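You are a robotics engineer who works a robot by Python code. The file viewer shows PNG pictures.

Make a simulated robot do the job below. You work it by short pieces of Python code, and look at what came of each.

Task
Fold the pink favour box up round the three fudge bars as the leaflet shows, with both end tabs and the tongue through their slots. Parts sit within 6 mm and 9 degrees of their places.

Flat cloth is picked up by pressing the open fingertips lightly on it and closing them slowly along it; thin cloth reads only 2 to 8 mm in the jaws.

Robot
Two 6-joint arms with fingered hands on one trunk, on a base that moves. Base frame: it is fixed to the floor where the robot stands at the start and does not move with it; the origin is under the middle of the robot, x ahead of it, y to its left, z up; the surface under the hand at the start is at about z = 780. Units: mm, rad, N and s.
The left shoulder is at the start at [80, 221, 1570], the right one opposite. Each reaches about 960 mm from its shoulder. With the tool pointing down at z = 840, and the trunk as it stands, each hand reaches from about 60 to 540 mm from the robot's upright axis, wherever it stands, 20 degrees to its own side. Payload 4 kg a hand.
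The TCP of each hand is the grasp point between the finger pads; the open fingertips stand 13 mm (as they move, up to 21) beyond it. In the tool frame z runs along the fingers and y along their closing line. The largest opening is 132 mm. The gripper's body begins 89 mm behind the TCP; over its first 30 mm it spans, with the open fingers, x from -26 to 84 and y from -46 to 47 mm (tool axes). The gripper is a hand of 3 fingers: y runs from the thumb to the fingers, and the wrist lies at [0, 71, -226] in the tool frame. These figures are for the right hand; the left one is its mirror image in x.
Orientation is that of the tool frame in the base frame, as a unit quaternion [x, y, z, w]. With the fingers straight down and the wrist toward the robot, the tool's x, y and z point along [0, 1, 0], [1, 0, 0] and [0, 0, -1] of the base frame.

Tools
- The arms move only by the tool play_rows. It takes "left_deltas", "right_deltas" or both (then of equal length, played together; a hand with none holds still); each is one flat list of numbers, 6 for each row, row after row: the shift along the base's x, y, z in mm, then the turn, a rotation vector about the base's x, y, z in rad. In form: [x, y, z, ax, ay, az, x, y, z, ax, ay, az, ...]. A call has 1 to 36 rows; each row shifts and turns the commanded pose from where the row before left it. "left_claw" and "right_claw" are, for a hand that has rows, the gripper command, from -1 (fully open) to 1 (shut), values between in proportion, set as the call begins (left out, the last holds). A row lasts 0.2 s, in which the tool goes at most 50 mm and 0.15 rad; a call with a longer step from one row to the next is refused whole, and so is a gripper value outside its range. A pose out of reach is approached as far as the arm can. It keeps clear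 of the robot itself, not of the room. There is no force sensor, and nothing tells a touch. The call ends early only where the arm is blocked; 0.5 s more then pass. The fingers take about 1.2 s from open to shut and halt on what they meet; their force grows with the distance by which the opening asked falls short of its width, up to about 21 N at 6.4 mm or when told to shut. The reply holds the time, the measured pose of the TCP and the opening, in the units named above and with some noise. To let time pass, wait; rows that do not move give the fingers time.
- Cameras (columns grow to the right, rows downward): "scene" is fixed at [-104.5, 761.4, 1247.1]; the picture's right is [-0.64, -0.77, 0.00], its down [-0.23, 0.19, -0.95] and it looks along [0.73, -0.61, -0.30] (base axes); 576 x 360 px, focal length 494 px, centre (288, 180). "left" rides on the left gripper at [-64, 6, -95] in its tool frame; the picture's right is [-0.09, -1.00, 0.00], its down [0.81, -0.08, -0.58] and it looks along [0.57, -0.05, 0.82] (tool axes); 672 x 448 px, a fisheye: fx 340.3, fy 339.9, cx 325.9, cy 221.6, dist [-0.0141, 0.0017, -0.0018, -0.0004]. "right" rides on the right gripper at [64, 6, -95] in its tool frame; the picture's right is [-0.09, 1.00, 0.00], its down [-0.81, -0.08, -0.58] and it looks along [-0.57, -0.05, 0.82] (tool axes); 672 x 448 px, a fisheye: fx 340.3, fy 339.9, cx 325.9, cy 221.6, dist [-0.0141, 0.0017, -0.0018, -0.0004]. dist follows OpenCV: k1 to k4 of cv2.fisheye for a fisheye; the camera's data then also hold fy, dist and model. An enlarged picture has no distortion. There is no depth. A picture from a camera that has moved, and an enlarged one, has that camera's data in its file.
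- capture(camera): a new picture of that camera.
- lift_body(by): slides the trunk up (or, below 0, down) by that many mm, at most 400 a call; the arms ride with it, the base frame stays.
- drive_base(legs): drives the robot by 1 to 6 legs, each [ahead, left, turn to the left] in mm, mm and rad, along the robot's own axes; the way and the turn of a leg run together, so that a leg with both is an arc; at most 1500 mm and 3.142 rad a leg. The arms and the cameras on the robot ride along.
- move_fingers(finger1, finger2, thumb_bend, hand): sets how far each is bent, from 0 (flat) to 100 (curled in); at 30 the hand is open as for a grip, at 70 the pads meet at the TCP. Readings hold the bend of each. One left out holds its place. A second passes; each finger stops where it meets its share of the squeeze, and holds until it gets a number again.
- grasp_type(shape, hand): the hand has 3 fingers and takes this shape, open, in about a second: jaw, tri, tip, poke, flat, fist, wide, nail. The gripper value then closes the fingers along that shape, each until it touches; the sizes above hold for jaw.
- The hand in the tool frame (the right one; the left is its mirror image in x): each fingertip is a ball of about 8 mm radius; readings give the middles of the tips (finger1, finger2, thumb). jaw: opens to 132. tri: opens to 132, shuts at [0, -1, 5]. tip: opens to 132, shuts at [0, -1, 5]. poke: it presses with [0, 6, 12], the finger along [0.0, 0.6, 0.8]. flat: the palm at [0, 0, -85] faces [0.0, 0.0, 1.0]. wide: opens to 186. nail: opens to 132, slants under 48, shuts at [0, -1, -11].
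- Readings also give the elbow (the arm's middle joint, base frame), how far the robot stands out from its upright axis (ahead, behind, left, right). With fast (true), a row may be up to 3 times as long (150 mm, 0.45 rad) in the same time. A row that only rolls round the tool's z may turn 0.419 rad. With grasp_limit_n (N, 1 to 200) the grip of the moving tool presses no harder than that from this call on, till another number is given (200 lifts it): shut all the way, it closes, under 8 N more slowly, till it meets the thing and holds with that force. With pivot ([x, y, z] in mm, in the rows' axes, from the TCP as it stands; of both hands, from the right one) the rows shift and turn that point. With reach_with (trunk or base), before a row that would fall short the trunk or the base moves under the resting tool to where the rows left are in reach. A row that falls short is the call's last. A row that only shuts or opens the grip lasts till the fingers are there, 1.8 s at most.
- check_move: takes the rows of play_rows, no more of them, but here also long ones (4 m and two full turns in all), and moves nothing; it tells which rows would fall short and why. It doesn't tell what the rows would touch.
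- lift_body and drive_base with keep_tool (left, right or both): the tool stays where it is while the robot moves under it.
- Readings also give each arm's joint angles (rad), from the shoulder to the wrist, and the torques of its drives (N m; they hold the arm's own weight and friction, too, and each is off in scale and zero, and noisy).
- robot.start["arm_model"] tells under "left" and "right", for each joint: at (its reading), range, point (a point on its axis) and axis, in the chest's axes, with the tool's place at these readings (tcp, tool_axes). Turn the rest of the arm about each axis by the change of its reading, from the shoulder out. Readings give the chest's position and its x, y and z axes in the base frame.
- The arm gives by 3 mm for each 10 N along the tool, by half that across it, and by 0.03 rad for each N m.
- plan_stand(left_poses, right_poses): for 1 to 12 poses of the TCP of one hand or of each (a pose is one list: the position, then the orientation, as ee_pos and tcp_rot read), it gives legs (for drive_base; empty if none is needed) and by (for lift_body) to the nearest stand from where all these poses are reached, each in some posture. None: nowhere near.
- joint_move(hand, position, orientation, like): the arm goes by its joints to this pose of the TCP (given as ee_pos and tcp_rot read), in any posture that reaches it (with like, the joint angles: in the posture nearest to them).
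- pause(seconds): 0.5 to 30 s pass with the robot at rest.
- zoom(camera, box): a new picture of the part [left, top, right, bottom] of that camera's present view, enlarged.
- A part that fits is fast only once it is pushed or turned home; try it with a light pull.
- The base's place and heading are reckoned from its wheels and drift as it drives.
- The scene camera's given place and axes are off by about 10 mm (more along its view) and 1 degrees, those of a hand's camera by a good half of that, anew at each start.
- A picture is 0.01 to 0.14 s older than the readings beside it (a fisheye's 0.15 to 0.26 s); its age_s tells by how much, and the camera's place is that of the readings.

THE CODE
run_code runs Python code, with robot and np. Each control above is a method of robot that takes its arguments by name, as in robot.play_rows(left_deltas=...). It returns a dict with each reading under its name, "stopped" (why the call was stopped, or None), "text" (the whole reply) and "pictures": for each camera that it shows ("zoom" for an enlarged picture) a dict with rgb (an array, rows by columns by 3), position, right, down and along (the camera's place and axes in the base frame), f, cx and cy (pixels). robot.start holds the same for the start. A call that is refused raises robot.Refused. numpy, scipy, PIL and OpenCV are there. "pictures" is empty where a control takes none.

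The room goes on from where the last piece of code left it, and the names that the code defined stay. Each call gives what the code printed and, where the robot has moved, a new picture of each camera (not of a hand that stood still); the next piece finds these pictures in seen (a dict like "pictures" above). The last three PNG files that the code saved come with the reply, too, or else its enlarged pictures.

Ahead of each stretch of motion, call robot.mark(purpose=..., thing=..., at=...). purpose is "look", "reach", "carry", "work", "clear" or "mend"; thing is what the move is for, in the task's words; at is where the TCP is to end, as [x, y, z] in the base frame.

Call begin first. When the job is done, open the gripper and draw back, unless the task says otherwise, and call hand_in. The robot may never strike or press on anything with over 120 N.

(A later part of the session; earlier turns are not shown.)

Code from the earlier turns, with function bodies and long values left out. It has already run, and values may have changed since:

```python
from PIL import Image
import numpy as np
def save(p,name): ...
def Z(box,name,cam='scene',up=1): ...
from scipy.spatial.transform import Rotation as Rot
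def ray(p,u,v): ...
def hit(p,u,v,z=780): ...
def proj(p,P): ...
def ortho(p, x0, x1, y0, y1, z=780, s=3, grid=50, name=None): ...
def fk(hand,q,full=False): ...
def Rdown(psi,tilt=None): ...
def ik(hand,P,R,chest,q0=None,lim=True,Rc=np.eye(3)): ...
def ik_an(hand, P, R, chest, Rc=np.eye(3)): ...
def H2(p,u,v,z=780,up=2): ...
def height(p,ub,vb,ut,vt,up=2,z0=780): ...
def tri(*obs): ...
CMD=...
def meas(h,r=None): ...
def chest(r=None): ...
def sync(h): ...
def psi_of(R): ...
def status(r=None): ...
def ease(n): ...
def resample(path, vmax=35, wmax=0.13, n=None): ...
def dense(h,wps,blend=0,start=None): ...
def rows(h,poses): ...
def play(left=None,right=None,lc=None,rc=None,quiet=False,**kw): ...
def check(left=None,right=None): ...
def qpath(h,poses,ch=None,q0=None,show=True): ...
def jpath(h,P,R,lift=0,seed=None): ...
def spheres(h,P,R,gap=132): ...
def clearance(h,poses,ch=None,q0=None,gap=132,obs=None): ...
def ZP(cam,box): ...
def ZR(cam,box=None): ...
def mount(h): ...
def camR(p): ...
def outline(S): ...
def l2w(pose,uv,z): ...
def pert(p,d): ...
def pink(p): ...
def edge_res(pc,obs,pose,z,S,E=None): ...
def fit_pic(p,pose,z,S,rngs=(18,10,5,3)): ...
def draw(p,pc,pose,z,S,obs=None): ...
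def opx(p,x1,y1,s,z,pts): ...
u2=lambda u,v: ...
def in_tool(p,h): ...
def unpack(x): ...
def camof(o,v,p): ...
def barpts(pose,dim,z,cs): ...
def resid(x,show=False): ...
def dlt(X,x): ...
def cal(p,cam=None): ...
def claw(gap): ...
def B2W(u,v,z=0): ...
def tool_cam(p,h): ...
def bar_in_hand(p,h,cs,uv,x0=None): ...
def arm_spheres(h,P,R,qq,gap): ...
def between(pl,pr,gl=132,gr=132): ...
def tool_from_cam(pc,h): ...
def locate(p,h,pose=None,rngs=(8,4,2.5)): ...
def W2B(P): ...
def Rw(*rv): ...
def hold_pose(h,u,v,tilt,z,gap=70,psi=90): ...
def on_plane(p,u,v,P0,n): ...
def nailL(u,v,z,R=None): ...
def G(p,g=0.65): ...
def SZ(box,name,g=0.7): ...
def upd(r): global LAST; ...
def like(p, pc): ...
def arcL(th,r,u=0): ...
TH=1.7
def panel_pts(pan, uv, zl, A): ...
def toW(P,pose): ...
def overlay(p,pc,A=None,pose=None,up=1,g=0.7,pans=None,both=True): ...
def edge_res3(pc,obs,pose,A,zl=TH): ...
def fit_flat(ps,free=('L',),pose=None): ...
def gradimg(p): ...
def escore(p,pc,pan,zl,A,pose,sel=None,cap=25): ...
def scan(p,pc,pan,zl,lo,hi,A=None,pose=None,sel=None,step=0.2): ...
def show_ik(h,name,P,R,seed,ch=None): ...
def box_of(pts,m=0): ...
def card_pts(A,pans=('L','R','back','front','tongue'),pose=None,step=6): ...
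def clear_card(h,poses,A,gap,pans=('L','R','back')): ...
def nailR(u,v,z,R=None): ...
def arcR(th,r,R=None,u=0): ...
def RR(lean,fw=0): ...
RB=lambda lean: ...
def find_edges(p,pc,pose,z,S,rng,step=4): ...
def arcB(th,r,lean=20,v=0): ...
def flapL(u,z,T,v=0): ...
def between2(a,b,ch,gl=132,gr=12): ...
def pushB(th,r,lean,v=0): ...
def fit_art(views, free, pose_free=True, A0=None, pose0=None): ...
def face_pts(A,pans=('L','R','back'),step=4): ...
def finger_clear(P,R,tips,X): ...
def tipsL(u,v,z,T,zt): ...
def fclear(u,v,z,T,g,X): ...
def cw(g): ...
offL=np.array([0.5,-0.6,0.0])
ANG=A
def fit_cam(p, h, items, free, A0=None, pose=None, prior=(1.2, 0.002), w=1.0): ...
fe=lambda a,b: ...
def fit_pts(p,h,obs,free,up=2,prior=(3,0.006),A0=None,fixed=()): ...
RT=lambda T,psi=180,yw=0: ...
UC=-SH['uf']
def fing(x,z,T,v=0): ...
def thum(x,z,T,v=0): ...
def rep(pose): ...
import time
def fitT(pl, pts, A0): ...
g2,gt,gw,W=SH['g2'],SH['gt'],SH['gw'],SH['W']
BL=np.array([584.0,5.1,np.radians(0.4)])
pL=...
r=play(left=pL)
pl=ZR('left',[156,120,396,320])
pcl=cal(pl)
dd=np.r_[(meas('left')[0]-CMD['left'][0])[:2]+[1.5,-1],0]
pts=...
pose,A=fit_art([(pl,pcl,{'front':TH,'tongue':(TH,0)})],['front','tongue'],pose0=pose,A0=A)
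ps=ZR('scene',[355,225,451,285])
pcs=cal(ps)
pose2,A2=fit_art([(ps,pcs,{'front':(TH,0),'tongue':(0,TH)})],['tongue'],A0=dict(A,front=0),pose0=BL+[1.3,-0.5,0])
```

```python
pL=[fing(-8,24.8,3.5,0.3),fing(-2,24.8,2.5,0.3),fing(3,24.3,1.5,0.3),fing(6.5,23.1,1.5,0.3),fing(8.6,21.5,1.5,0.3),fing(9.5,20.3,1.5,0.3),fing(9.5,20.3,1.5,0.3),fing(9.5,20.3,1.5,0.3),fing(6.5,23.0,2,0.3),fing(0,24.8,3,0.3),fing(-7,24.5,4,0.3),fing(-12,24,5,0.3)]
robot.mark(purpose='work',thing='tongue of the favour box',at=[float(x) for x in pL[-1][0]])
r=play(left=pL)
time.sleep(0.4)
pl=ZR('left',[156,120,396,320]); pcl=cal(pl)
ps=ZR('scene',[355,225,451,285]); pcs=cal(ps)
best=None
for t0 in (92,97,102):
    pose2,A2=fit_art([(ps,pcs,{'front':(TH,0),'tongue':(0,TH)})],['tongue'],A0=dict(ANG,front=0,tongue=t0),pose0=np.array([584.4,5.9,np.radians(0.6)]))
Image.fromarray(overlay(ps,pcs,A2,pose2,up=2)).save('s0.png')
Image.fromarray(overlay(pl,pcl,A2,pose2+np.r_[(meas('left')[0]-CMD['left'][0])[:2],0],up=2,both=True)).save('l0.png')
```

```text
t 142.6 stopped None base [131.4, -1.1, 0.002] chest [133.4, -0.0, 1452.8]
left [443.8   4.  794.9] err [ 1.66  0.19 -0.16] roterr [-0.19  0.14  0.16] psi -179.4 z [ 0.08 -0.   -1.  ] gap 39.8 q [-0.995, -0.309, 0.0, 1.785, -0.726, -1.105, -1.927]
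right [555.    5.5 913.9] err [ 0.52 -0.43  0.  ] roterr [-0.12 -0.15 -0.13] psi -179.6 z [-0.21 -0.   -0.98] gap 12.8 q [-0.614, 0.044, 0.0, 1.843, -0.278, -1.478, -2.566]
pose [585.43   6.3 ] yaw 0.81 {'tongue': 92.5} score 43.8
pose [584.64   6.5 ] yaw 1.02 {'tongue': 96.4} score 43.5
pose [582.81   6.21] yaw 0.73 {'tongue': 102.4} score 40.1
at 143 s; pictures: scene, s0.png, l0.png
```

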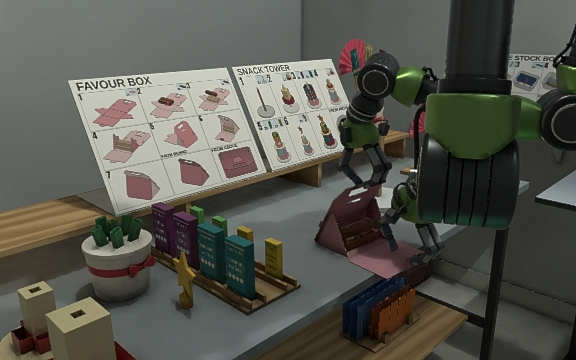

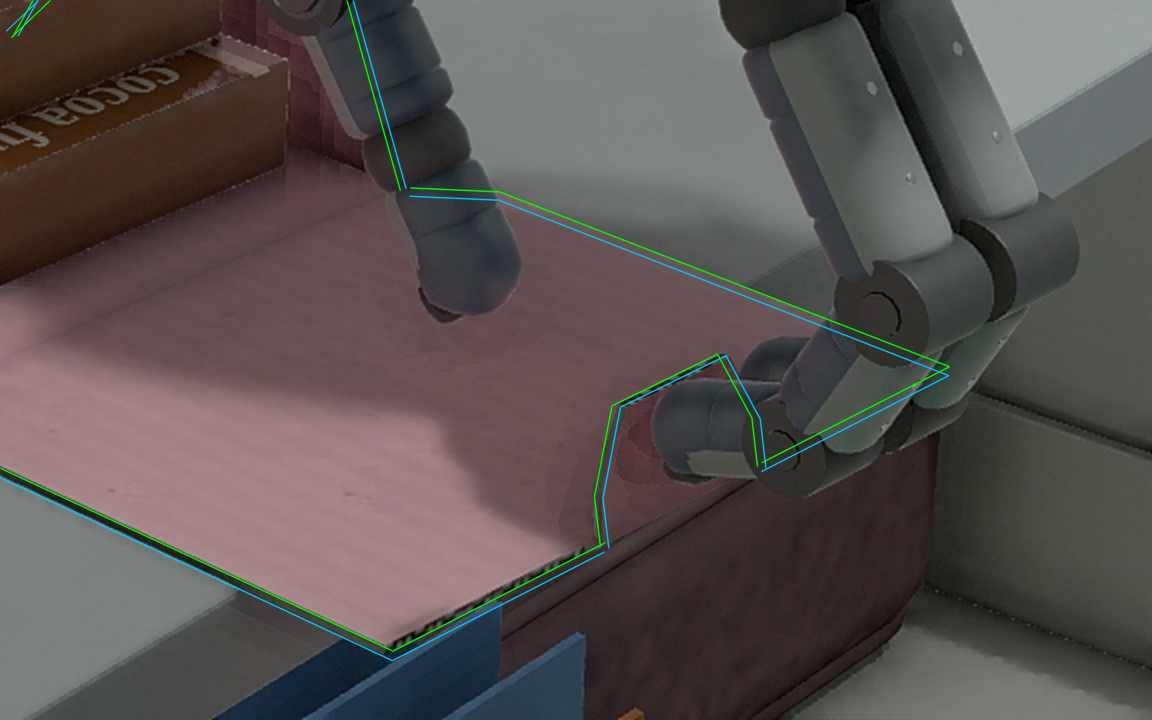

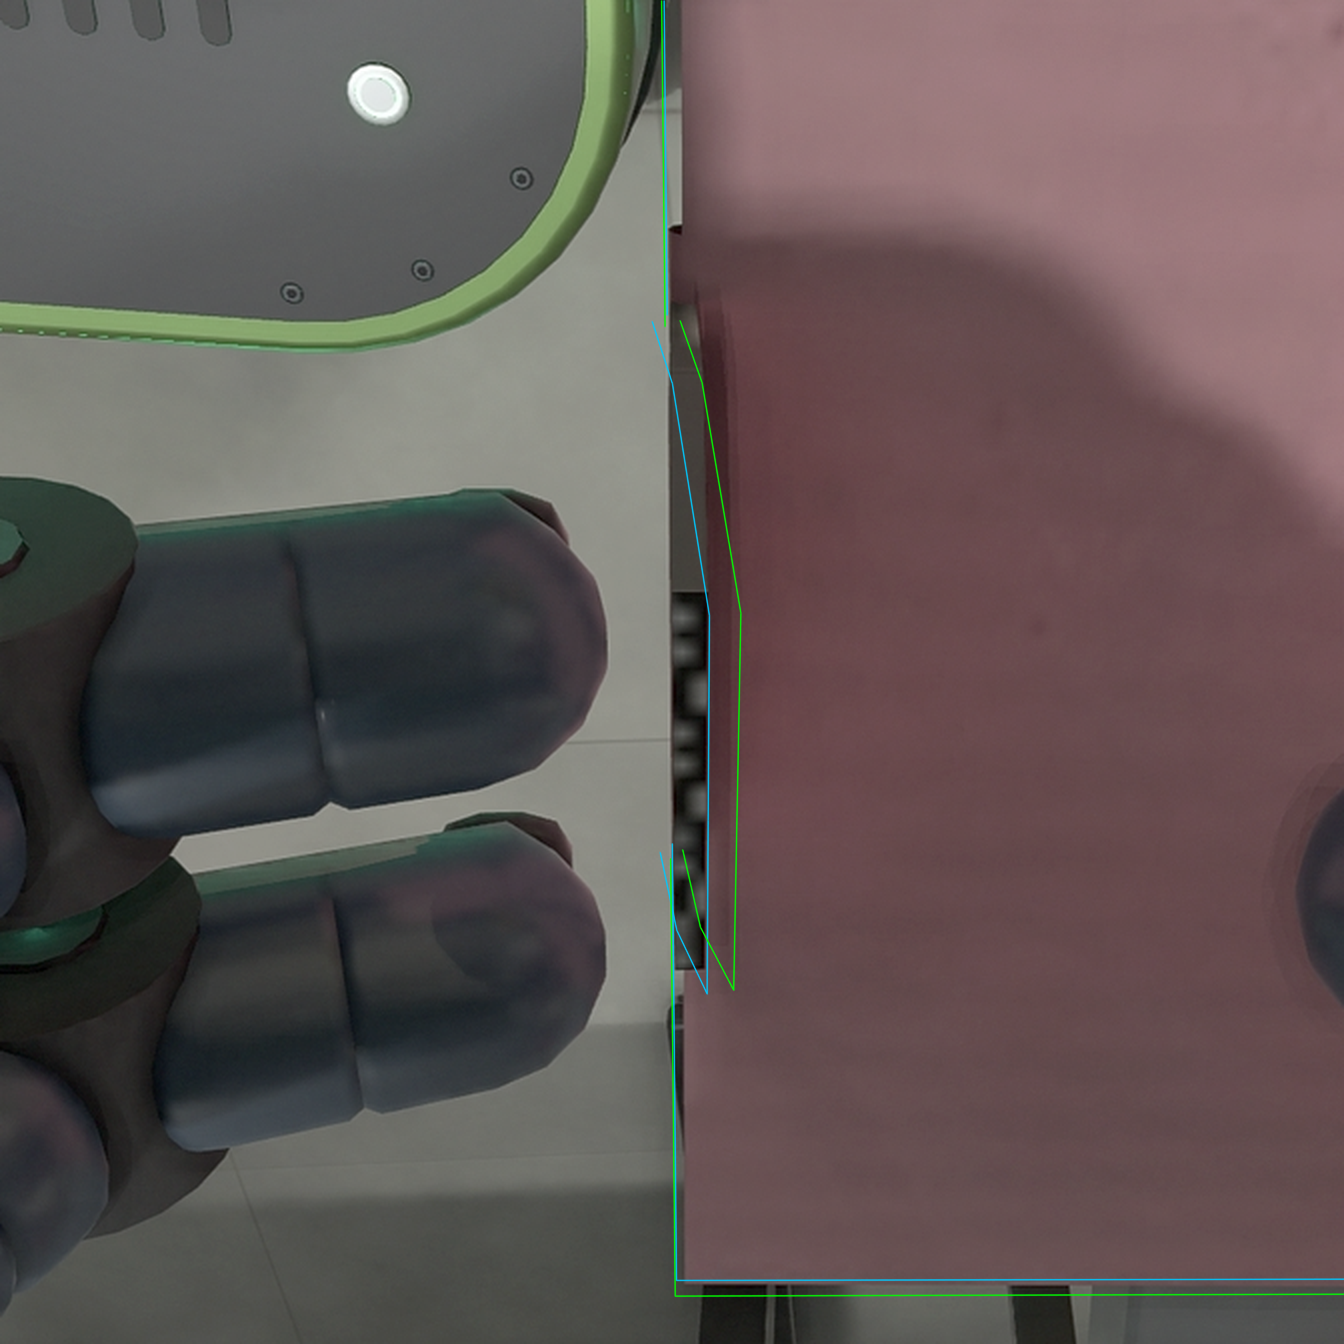

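```python
pts=[('tongue',(-g2,gt),TH,(707,593)),('tongue',(-g2,gt),0,(672,592)),('tongue',(-g2,-gt),TH,(704,968)),('tongue',(-g2,-gt),0,(674,968)),('front',(UC,-W),TH,(684,1285)),('tongue',(UC,gw),0,(668,304)),('tongue',(UC,gw),TH,(695,304))]
pose,A=fitT(pl,pts,dict(ANG,front=0.5,tongue=95))
pose,A=fit_art([(pl,pcl,{'front':TH,'tongue':(TH,0)})],['front','tongue'],pose0=pose,A0=A)
ps=ZR('scene',[285,165,445,290]); pcs=cal(ps)
pose2,A2=fit_art([(ps,pcs,{'front':TH,'tongue':(0,TH),'back':TH,'R':TH,'L':0})],['back','front','L','R'],A0=A,pose0=np.array([584.6,5.5,np.radians(0.6)]))
Image.fromarray(overlay(ps,pcs,A2,pose2,up=2)).save('s0.png')
```

```text
pose [585.28   6.74] yaw 0.66 front -0.8 tongue 95.8 rms 1.30
pose [585.47   7.58] yaw 0.64 {'front': -0.1, 'tongue': 94.7} score 44.0
pose [585.03   5.22] yaw 0.70 {'back': 116.6, 'front': 0.3, 'L': 89.1, 'R': 87.2} score 72.8
at 143 s; pictures: s0.png
```

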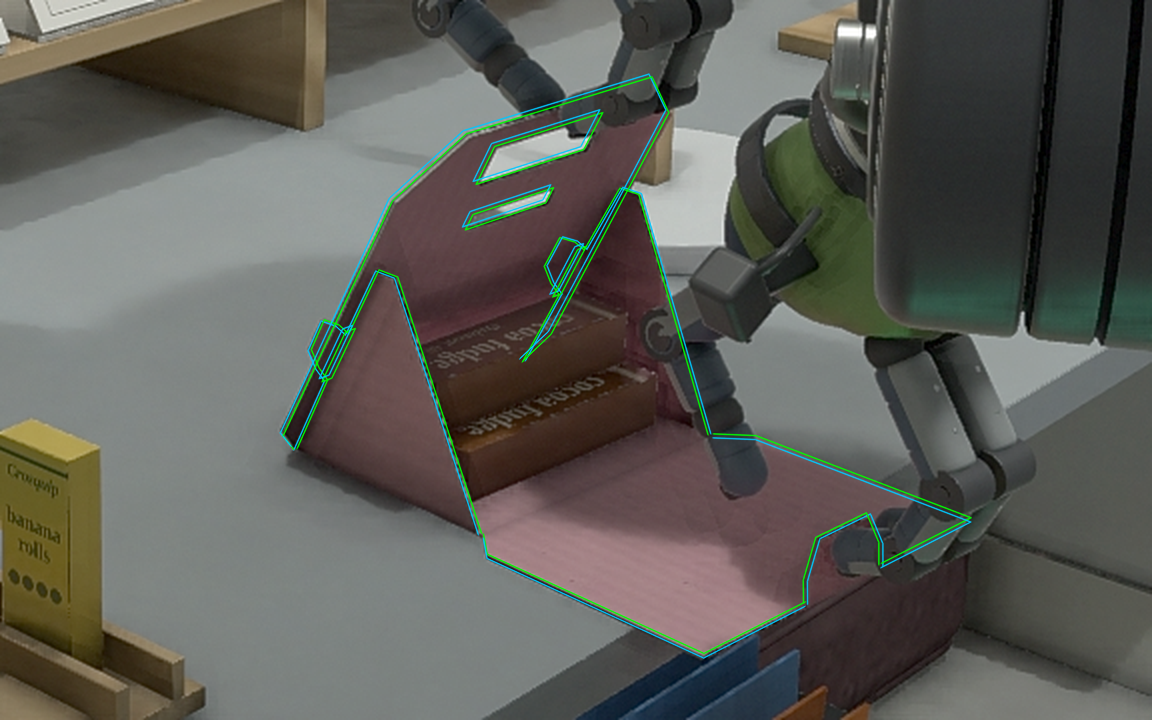

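```python
BL=np.array([584.7,5.8,np.radians(0.65)]); yaw=0.65; ANG.update(tongue=95,front=0,back=117,L=89,R=87)
UF=np.array([12.0,42.4,4.1]); TB=np.array([0,-44.5,3.2]); MID=(UF+TB)/2
def RF(T):
    R=RT(T,-90); d=R@(UF-TB); e=Rw(0,0,yaw)@np.array([0,-1.,0]); ax=np.cross(d,e); a=np.arcsin(np.linalg.norm(ax)/np.linalg.norm(d))
    return Rot.from_rotvec(ax/np.linalg.norm(ax)*a).as_matrix()@R
TF=55.
def ballF(phi,T=TF,dn=0):
    p=np.radians(phi); t=np.radians(T); e=np.array([-np.cos(p),np.sin(p)]); n=np.array([-np.sin(p),-np.cos(p)]); F=np.array([-50,0.85])
    if phi<90-T: c=F+109*e+0.85*n+12*np.array([np.sin(t),-np.cos(t)])-8*np.array([np.cos(t),np.sin(t)])
    else: c=F+(97-8*np.radians(phi-90+T))*e+8.85*n
    return c+dn*n
def tipF(c,T=TF,v=0):
    R=RF(T); return (B2W(c[0],v,c[1])-R@MID+offL,R)
t=np.radians(TF); tz=np.array([np.sin(t),-np.cos(t)]); tx=np.array([np.cos(t),np.sin(t)])
c0=ballF(0)
P0,R0=CMD['left']
wps=[(P0+np.array([-6,0,30.]),RT(12,-176)),(B2W(-172,0,42),RT(36,-125)),tipF(c0-26*tz-6*tx),tipF(c0-4*tx)]
pA=resample(dense('left',wps,blend=18),30,0.14)
arc=[tipF(ballF(p)) for p in np.linspace(0,104,40)]
pB=resample([pA[-1]]+arc,13,0.1)
print(len(pA),len(pB),c0,ballF(35),ballF(104),ballF(116.6))
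clear_card('left',pA,ANG,70,pans=('L','R','back','front','tongue'))
between(pA,[tuple(CMD['right'])],70,12)
between(pB+[tipF(ballF(117))],[tuple(CMD['right'])],70,12)
clearance('left',pA+pB,gap=70)
check(left=pA+pB[::2])
```

```text
15 16 [-153.76  -13.44] [-134.53   49.24] [-37.45  87.76] [-19.58  81.36]
   to card [20, 21, 23, 24, 25, 26, 26, 26, 23, 19, 15, 7, 3, 4, 1]
   between arms [30, 30, 35, 40, 42, 45, 49, 51, 55, 62, 77, 91, 107, 117, 121]
   between arms [117, 110, 99, 89, 78, 67, 57, 47, 40, 33, 26, 20, 17, 17, 18, 18, 10]
left qmin [-1.55 -0.34  1.17 -1.14 -1.99 -1.88] qmax [-1.03 -0.09  1.84 -0.78 -1.14  0.25] maxerr 0.0 last [-1.11 -0.14  1.55 -1.14 -1.78 -0.25  0.  ]
   clear {}
every row is in reach
left fingertips at the last pose, as now bent (base frame): [[520.0, -22.0, 858.0], [534.0, -25.0, 878.0], [531.0, 33.0, 875.0]]
at 143 s; pictures: scene
```

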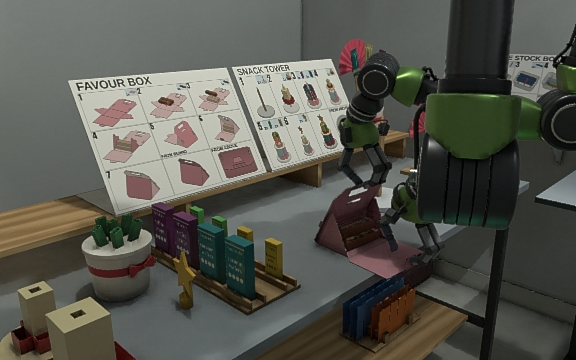

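```python
robot.mark(purpose='reach',thing='front panel of the favour box',at=[float(x) for x in pA[-1][0]])
r=play(left=pA,lc=claw(70)); print(r['left_fingertips'])
if not r['stopped']:
    robot.mark(purpose='work',thing='front panel of the favour box',at=[float(x) for x in pB[-1][0]])
    r=play(left=pB)
time.sleep(0.4)
ANG.update(front=104)
ps=ZR('scene',[285,165,445,290]); pcs=cal(ps)
Image.fromarray(overlay(ps,pcs,ANG,BL,up=2)).save('s0.png')
p=SZ([310,180,406,240],'s1.png')
pr=ZR('right',[150,0,450,300]); Image.fromarray(G(pr,0.7)).resize((1000,1000),Image.LANCZOS).save('r0.png')
```

```text
t 146.1 stopped None base [131.4, -1.1, 0.002] chest [134.2, -0.1, 1453.0]
left [424.6   2.8 759.4] err [ 1.93 -0.37 -0.6 ] roterr [ 0.03  0.05 -0.22] psi -94.6 z [ 0.82 -0.   -0.57] gap 70.1 q [-1.499, -0.089, 0.0, 1.169, -0.876, -1.915, 0.248]
right [554.9   5.2 913.7] err [ 0.42 -0.73 -0.2 ] roterr [-0.12 -0.15 -0.13] psi -179.6 z [-0.21 -0.   -0.98] gap 12.7 q [-0.614, 0.042, 0.0, 1.843, -0.278, -1.477, -2.566]
[[-12.3, 43.0, 3.8], [12.1, 42.7, 4.2], [-0.2, -45.0, 3.2]]
t 149.8 stopped None base [131.4, -1.1, 0.002] chest [134.2, 0.0, 1453.0]
left [541.8   3.4 862.1] err [ 0.53 -1.12 -2.37] roterr [-0.12  0.22 -0.42] psi -94.8 z [ 0.82 -0.01 -0.58] gap 70.2 q [-1.119, -0.138, 0.0, 1.555, -1.138, -1.782, -0.246]
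right [554.6   5.3 913.8] err [ 0.12 -0.63 -0.1 ] roterr [-0.12 -0.15 -0.13] psi -179.6 z [-0.21 -0.   -0.98] gap 12.7 q [-0.614, 0.042, 0.0, 1.845, -0.278, -1.478, -2.566]
at 150 s; pictures: scene, left, s0.png, s1.png, r0.png
```

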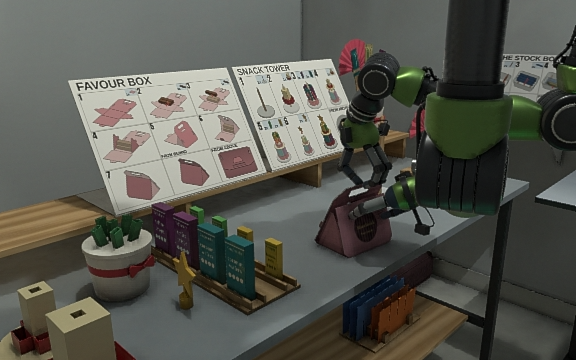

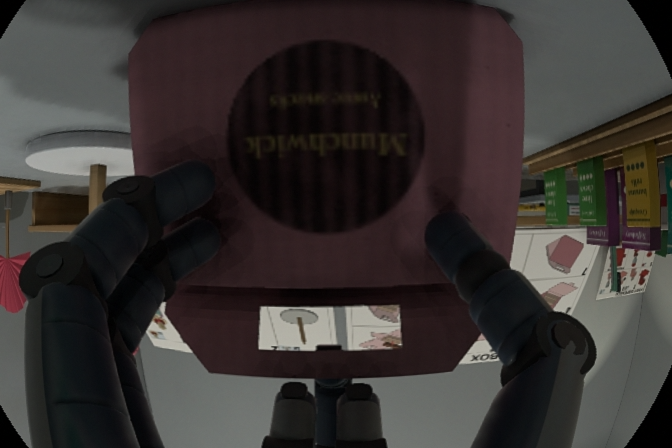

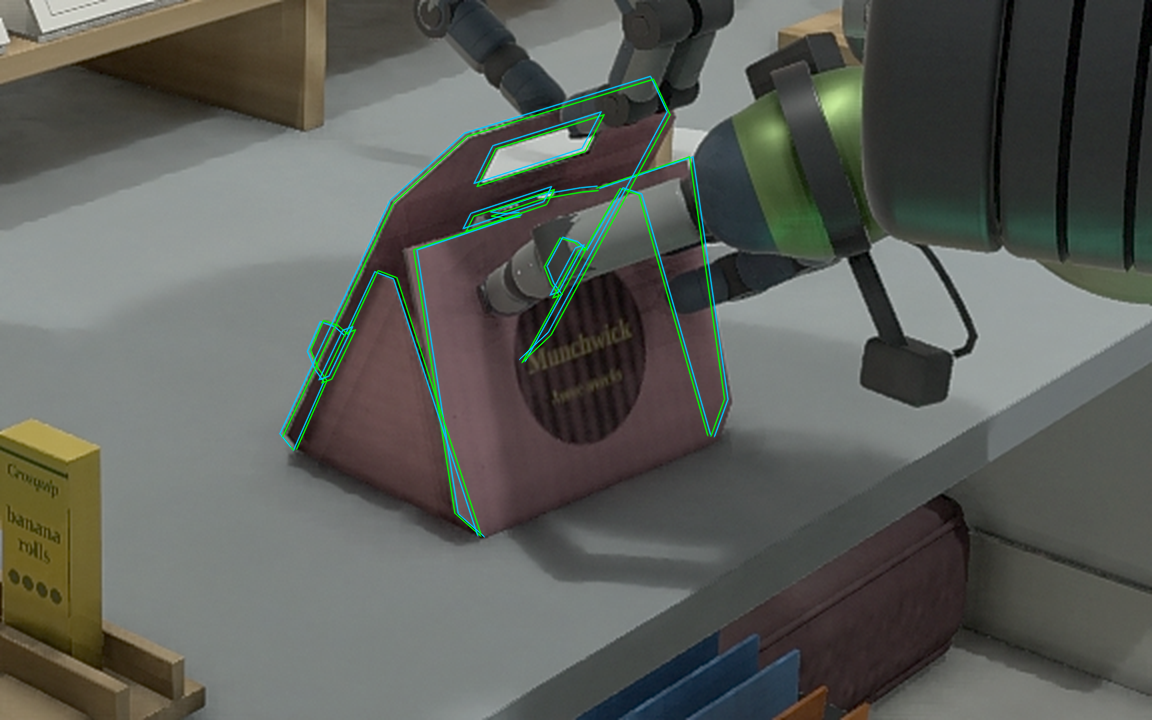

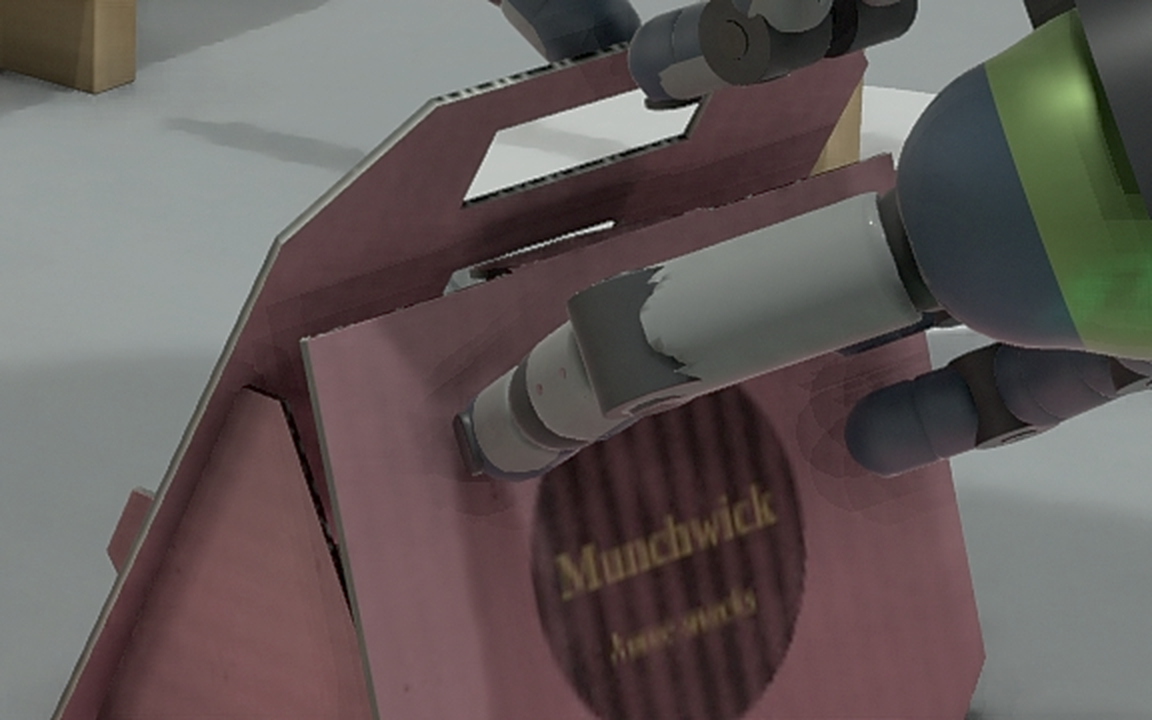

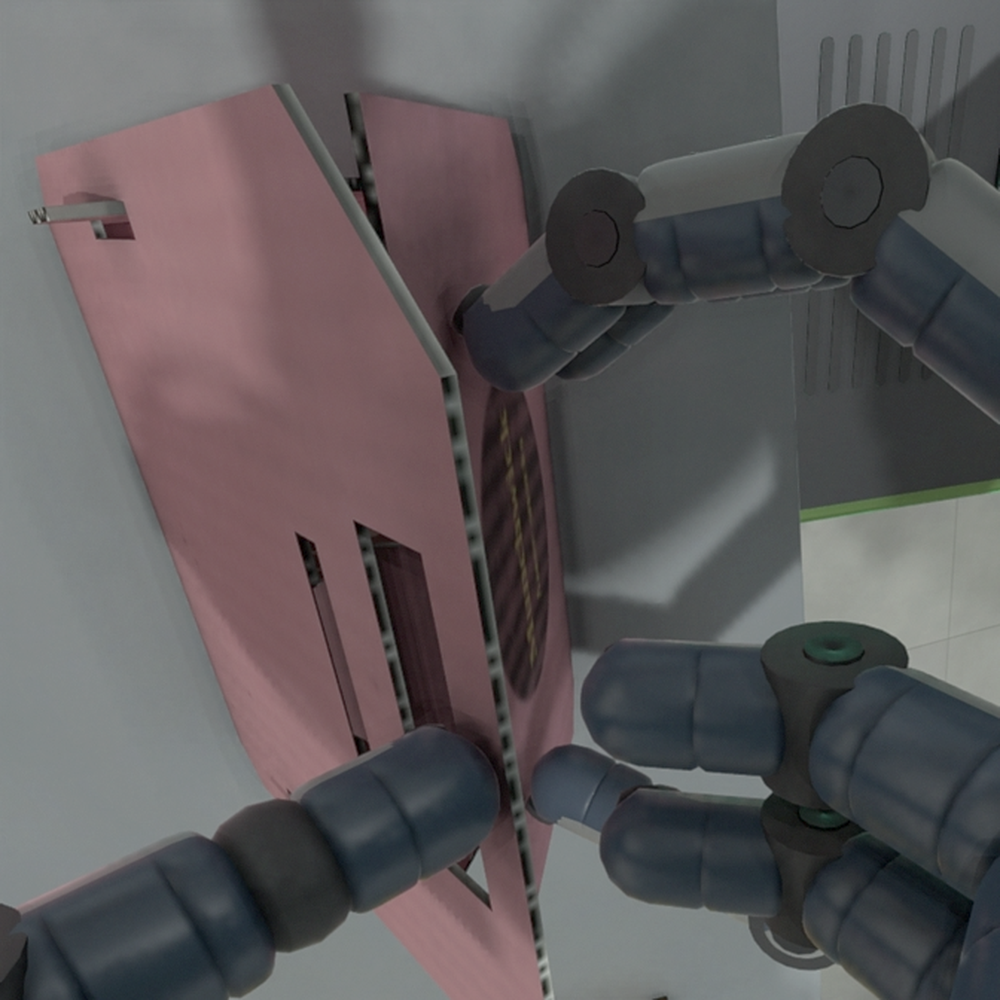

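```python
pose2,A2=fit_art([(ps,pcs,{'front':(0,TH),'back':TH,'L':0})],['back','front','L'],A0=dict(ANG,front=107),pose0=BL)
Image.fromarray(overlay(ps,pcs,A2,pose2,up=2)).save('s0.png')
pr=ZR('right',[205,140,315,250]); Image.fromarray(G(pr,0.7)).resize((1000,1000),Image.LANCZOS).save('r0.png')
```

```text
pose [582.87   4.42] yaw -0.33 {'back': 116.7, 'front': 107.4, 'L': 87.6} score 62.1
at 150 s; pictures: s0.png, r0.png
```

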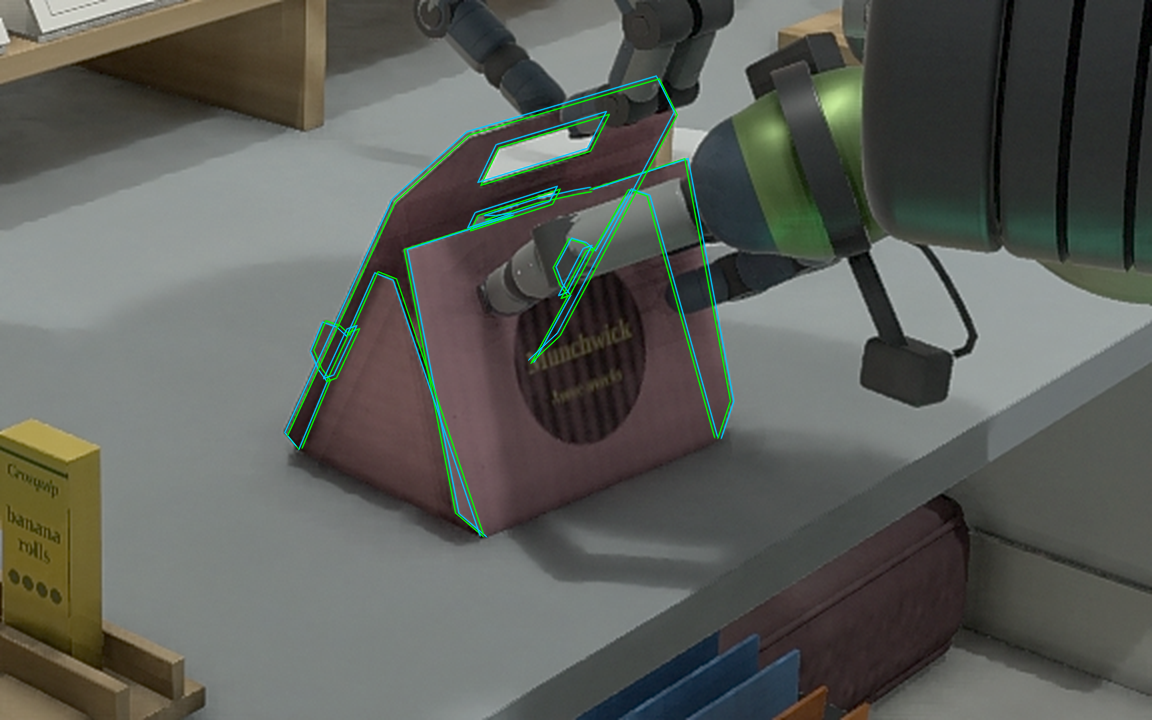

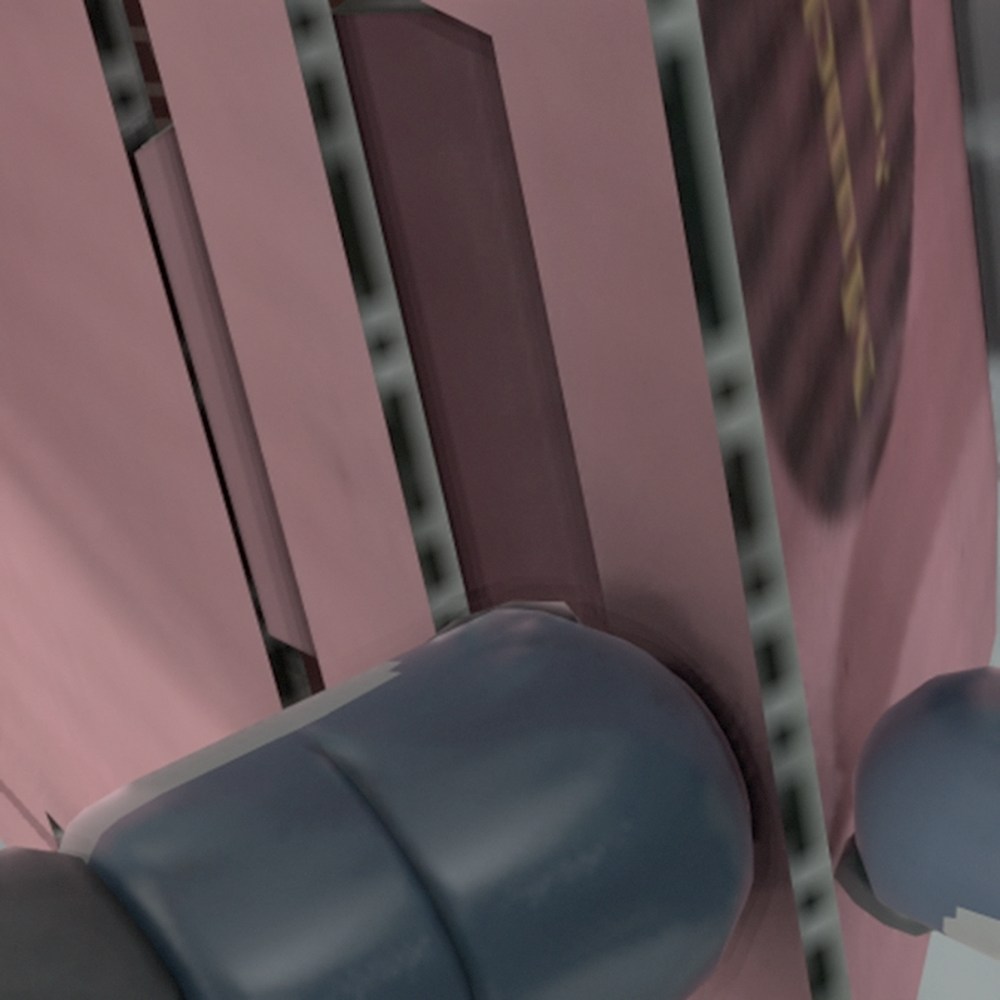

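```python
pC=[tipF(ballF(p)) for p in 104+(114.2-104)*ease(6)]; pC+=[pC[-1]]*2
robot.mark(purpose='work',thing='front panel and tongue of the favour box',at=[float(x) for x in pC[-1][0]])
r=play(left=pC)
time.sleep(0.4)
ps=ZR('scene',[285,165,445,290]); pcs=cal(ps)
pose2,A2=fit_art([(ps,pcs,{'front':(0,TH),'back':TH,'L':0})],['back','front','L'],A0=dict(ANG,front=116.5,back=116.7),pose0=pose2)
Image.fromarray(overlay(ps,pcs,A2,pose2,up=2)).save('s0.png')
p=SZ([310,180,406,240],'s1.png')
pr=ZR('right',[150,0,450,300]); Image.fromarray(G(pr,0.7)).resize((1000,1000),Image.LANCZOS).save('r0.png')
print(r['left_joint torques'],r['right_joint torques'])
```

```text
t 151.6 stopped None base [131.3, -1.1, 0.002] chest [133.9, -0.1, 1453.0]
left [557.    4.  858.8] err [ 1.12 -0.69 -0.78] roterr [-0.13 -0.14 -0.44] psi -94.8 z [ 0.82 -0.01 -0.57] gap 70.2 q [-1.08, -0.119, 0.0, 1.524, -1.147, -1.742, -0.251]
right [554.9   5.2 913.6] err [ 0.42 -0.73 -0.3 ] roterr [-0.12 -0.15 -0.13] psi -179.6 z [-0.21 -0.   -0.98] gap 12.8 q [-0.613, 0.044, 0.0, 1.841, -0.276, -1.477, -2.566]
pose [583.61   4.42] yaw -0.15 {'back': 116.7, 'front': 116.3, 'L': 87.6} score 50.2
[0.94, 8.34, 0.66, 9.3, -0.48, 0.03, 0.2] [-0.55, 9.18, 0.63, 7.03, 0.27, -0.26, -0.14]
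at 152 s; pictures: scene, left, s0.png, s1.png, r0.png
```

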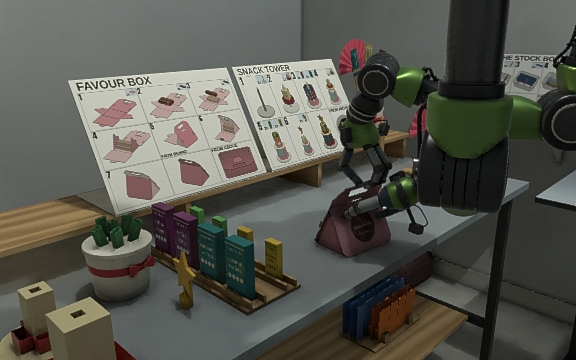

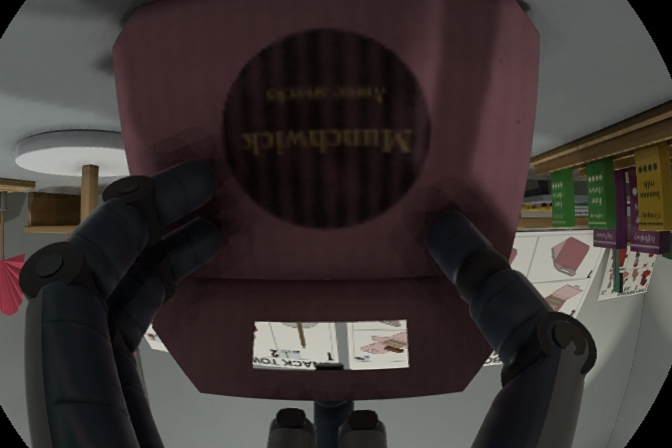

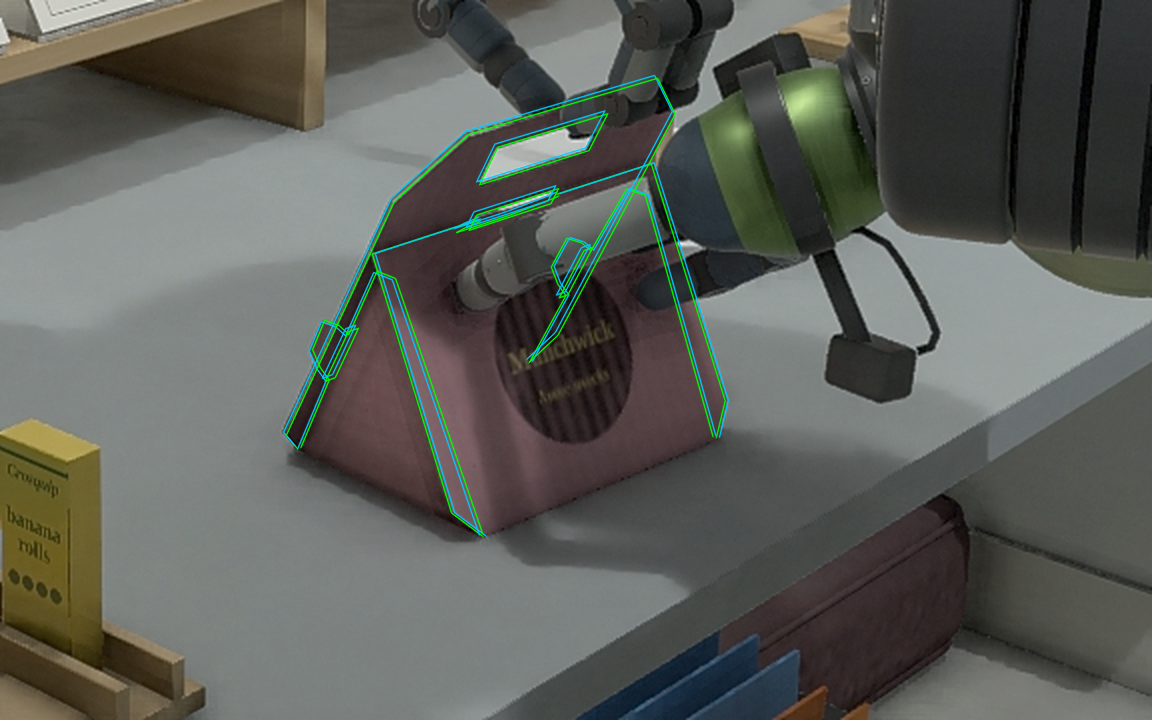

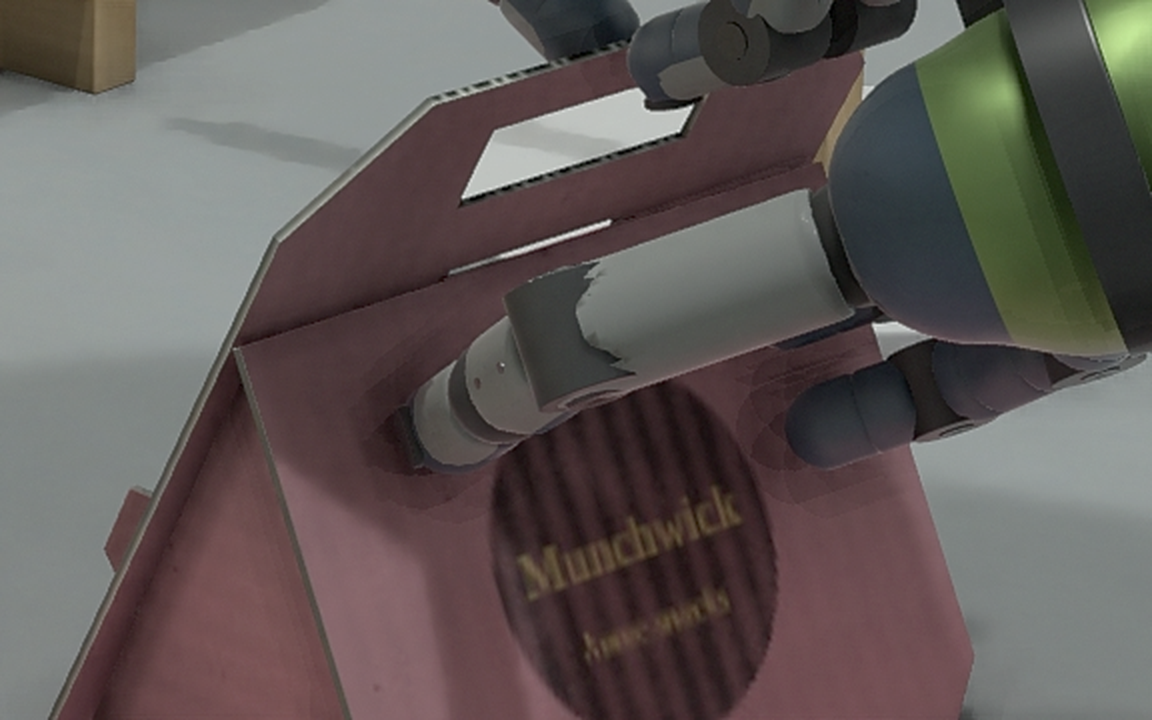

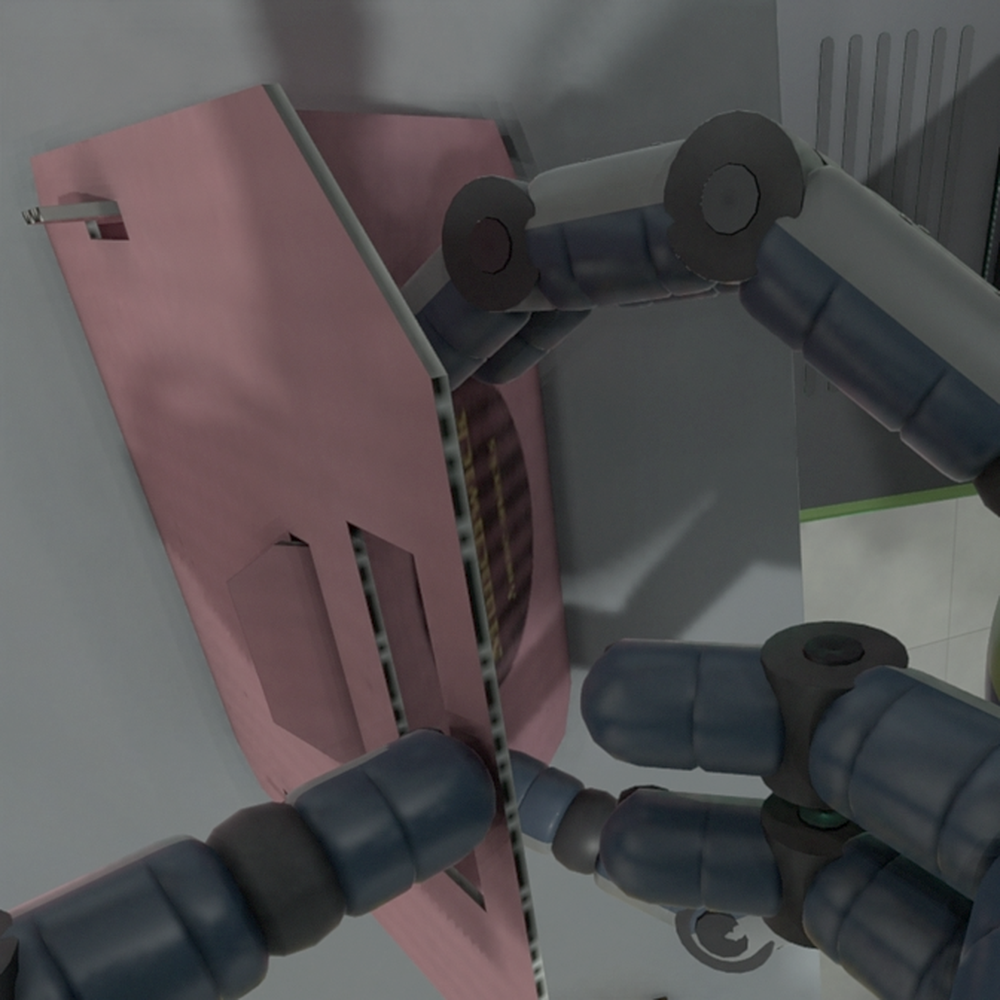

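```python
BL=pose2.copy(); yaw=float(np.degrees(BL[2])); ANG.update(front=116.3,back=116.7)
P0,R0=CMD['right']
pR=[(P0-R0[:,1]*d,R0) for d in (2,4,5,5)]
robot.mark(purpose='clear',thing='back panel of the favour box',at=[float(x) for x in pR[-1][0]])
r=play(right=pR,rc=claw(22))
time.sleep(0.6)
ps=ZR('scene',[285,165,445,290]); pcs=cal(ps)
pose2,A2=fit_art([(ps,pcs,{'front':(0,TH),'back':TH,'L':0})],['back','front','L'],A0=dict(ANG,back=115.5),pose0=BL)
Image.fromarray(overlay(ps,pcs,A2,pose2,up=2)).save('s0.png')
p=SZ([310,180,406,240],'s1.png')
pr=ZR('right',[150,0,450,300]); Image.fromarray(G(pr,0.7)).resize((1000,1000),Image.LANCZOS).save('r0.png')
```

```text
t 152.5 stopped None base [131.4, -1.1, 0.002] chest [134.2, -0.1, 1452.9]
left [557.4   4.3 858.3] err [ 1.52 -0.39 -1.28] roterr [-0.28 -0.03 -0.39] psi -94.7 z [ 0.82 -0.01 -0.57] gap 69.7 q [-1.079, -0.119, 0.0, 1.524, -1.145, -1.738, -0.251]
right [559.2   5.3 913.6] err [-0.17 -0.68  0.74] roterr [-0.12 -0.15 -0.13] psi -179.6 z [-0.21 -0.   -0.98] gap 22.1 q [-0.607, 0.052, 0.0, 1.827, -0.274, -1.47, -2.569]
pose [584.53   4.05] yaw 0.16 {'back': 116.4, 'front': 116.5, 'L': 87.7} score 53.7
at 153 s; pictures: scene, right, s0.png, s1.png, r0.png
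```

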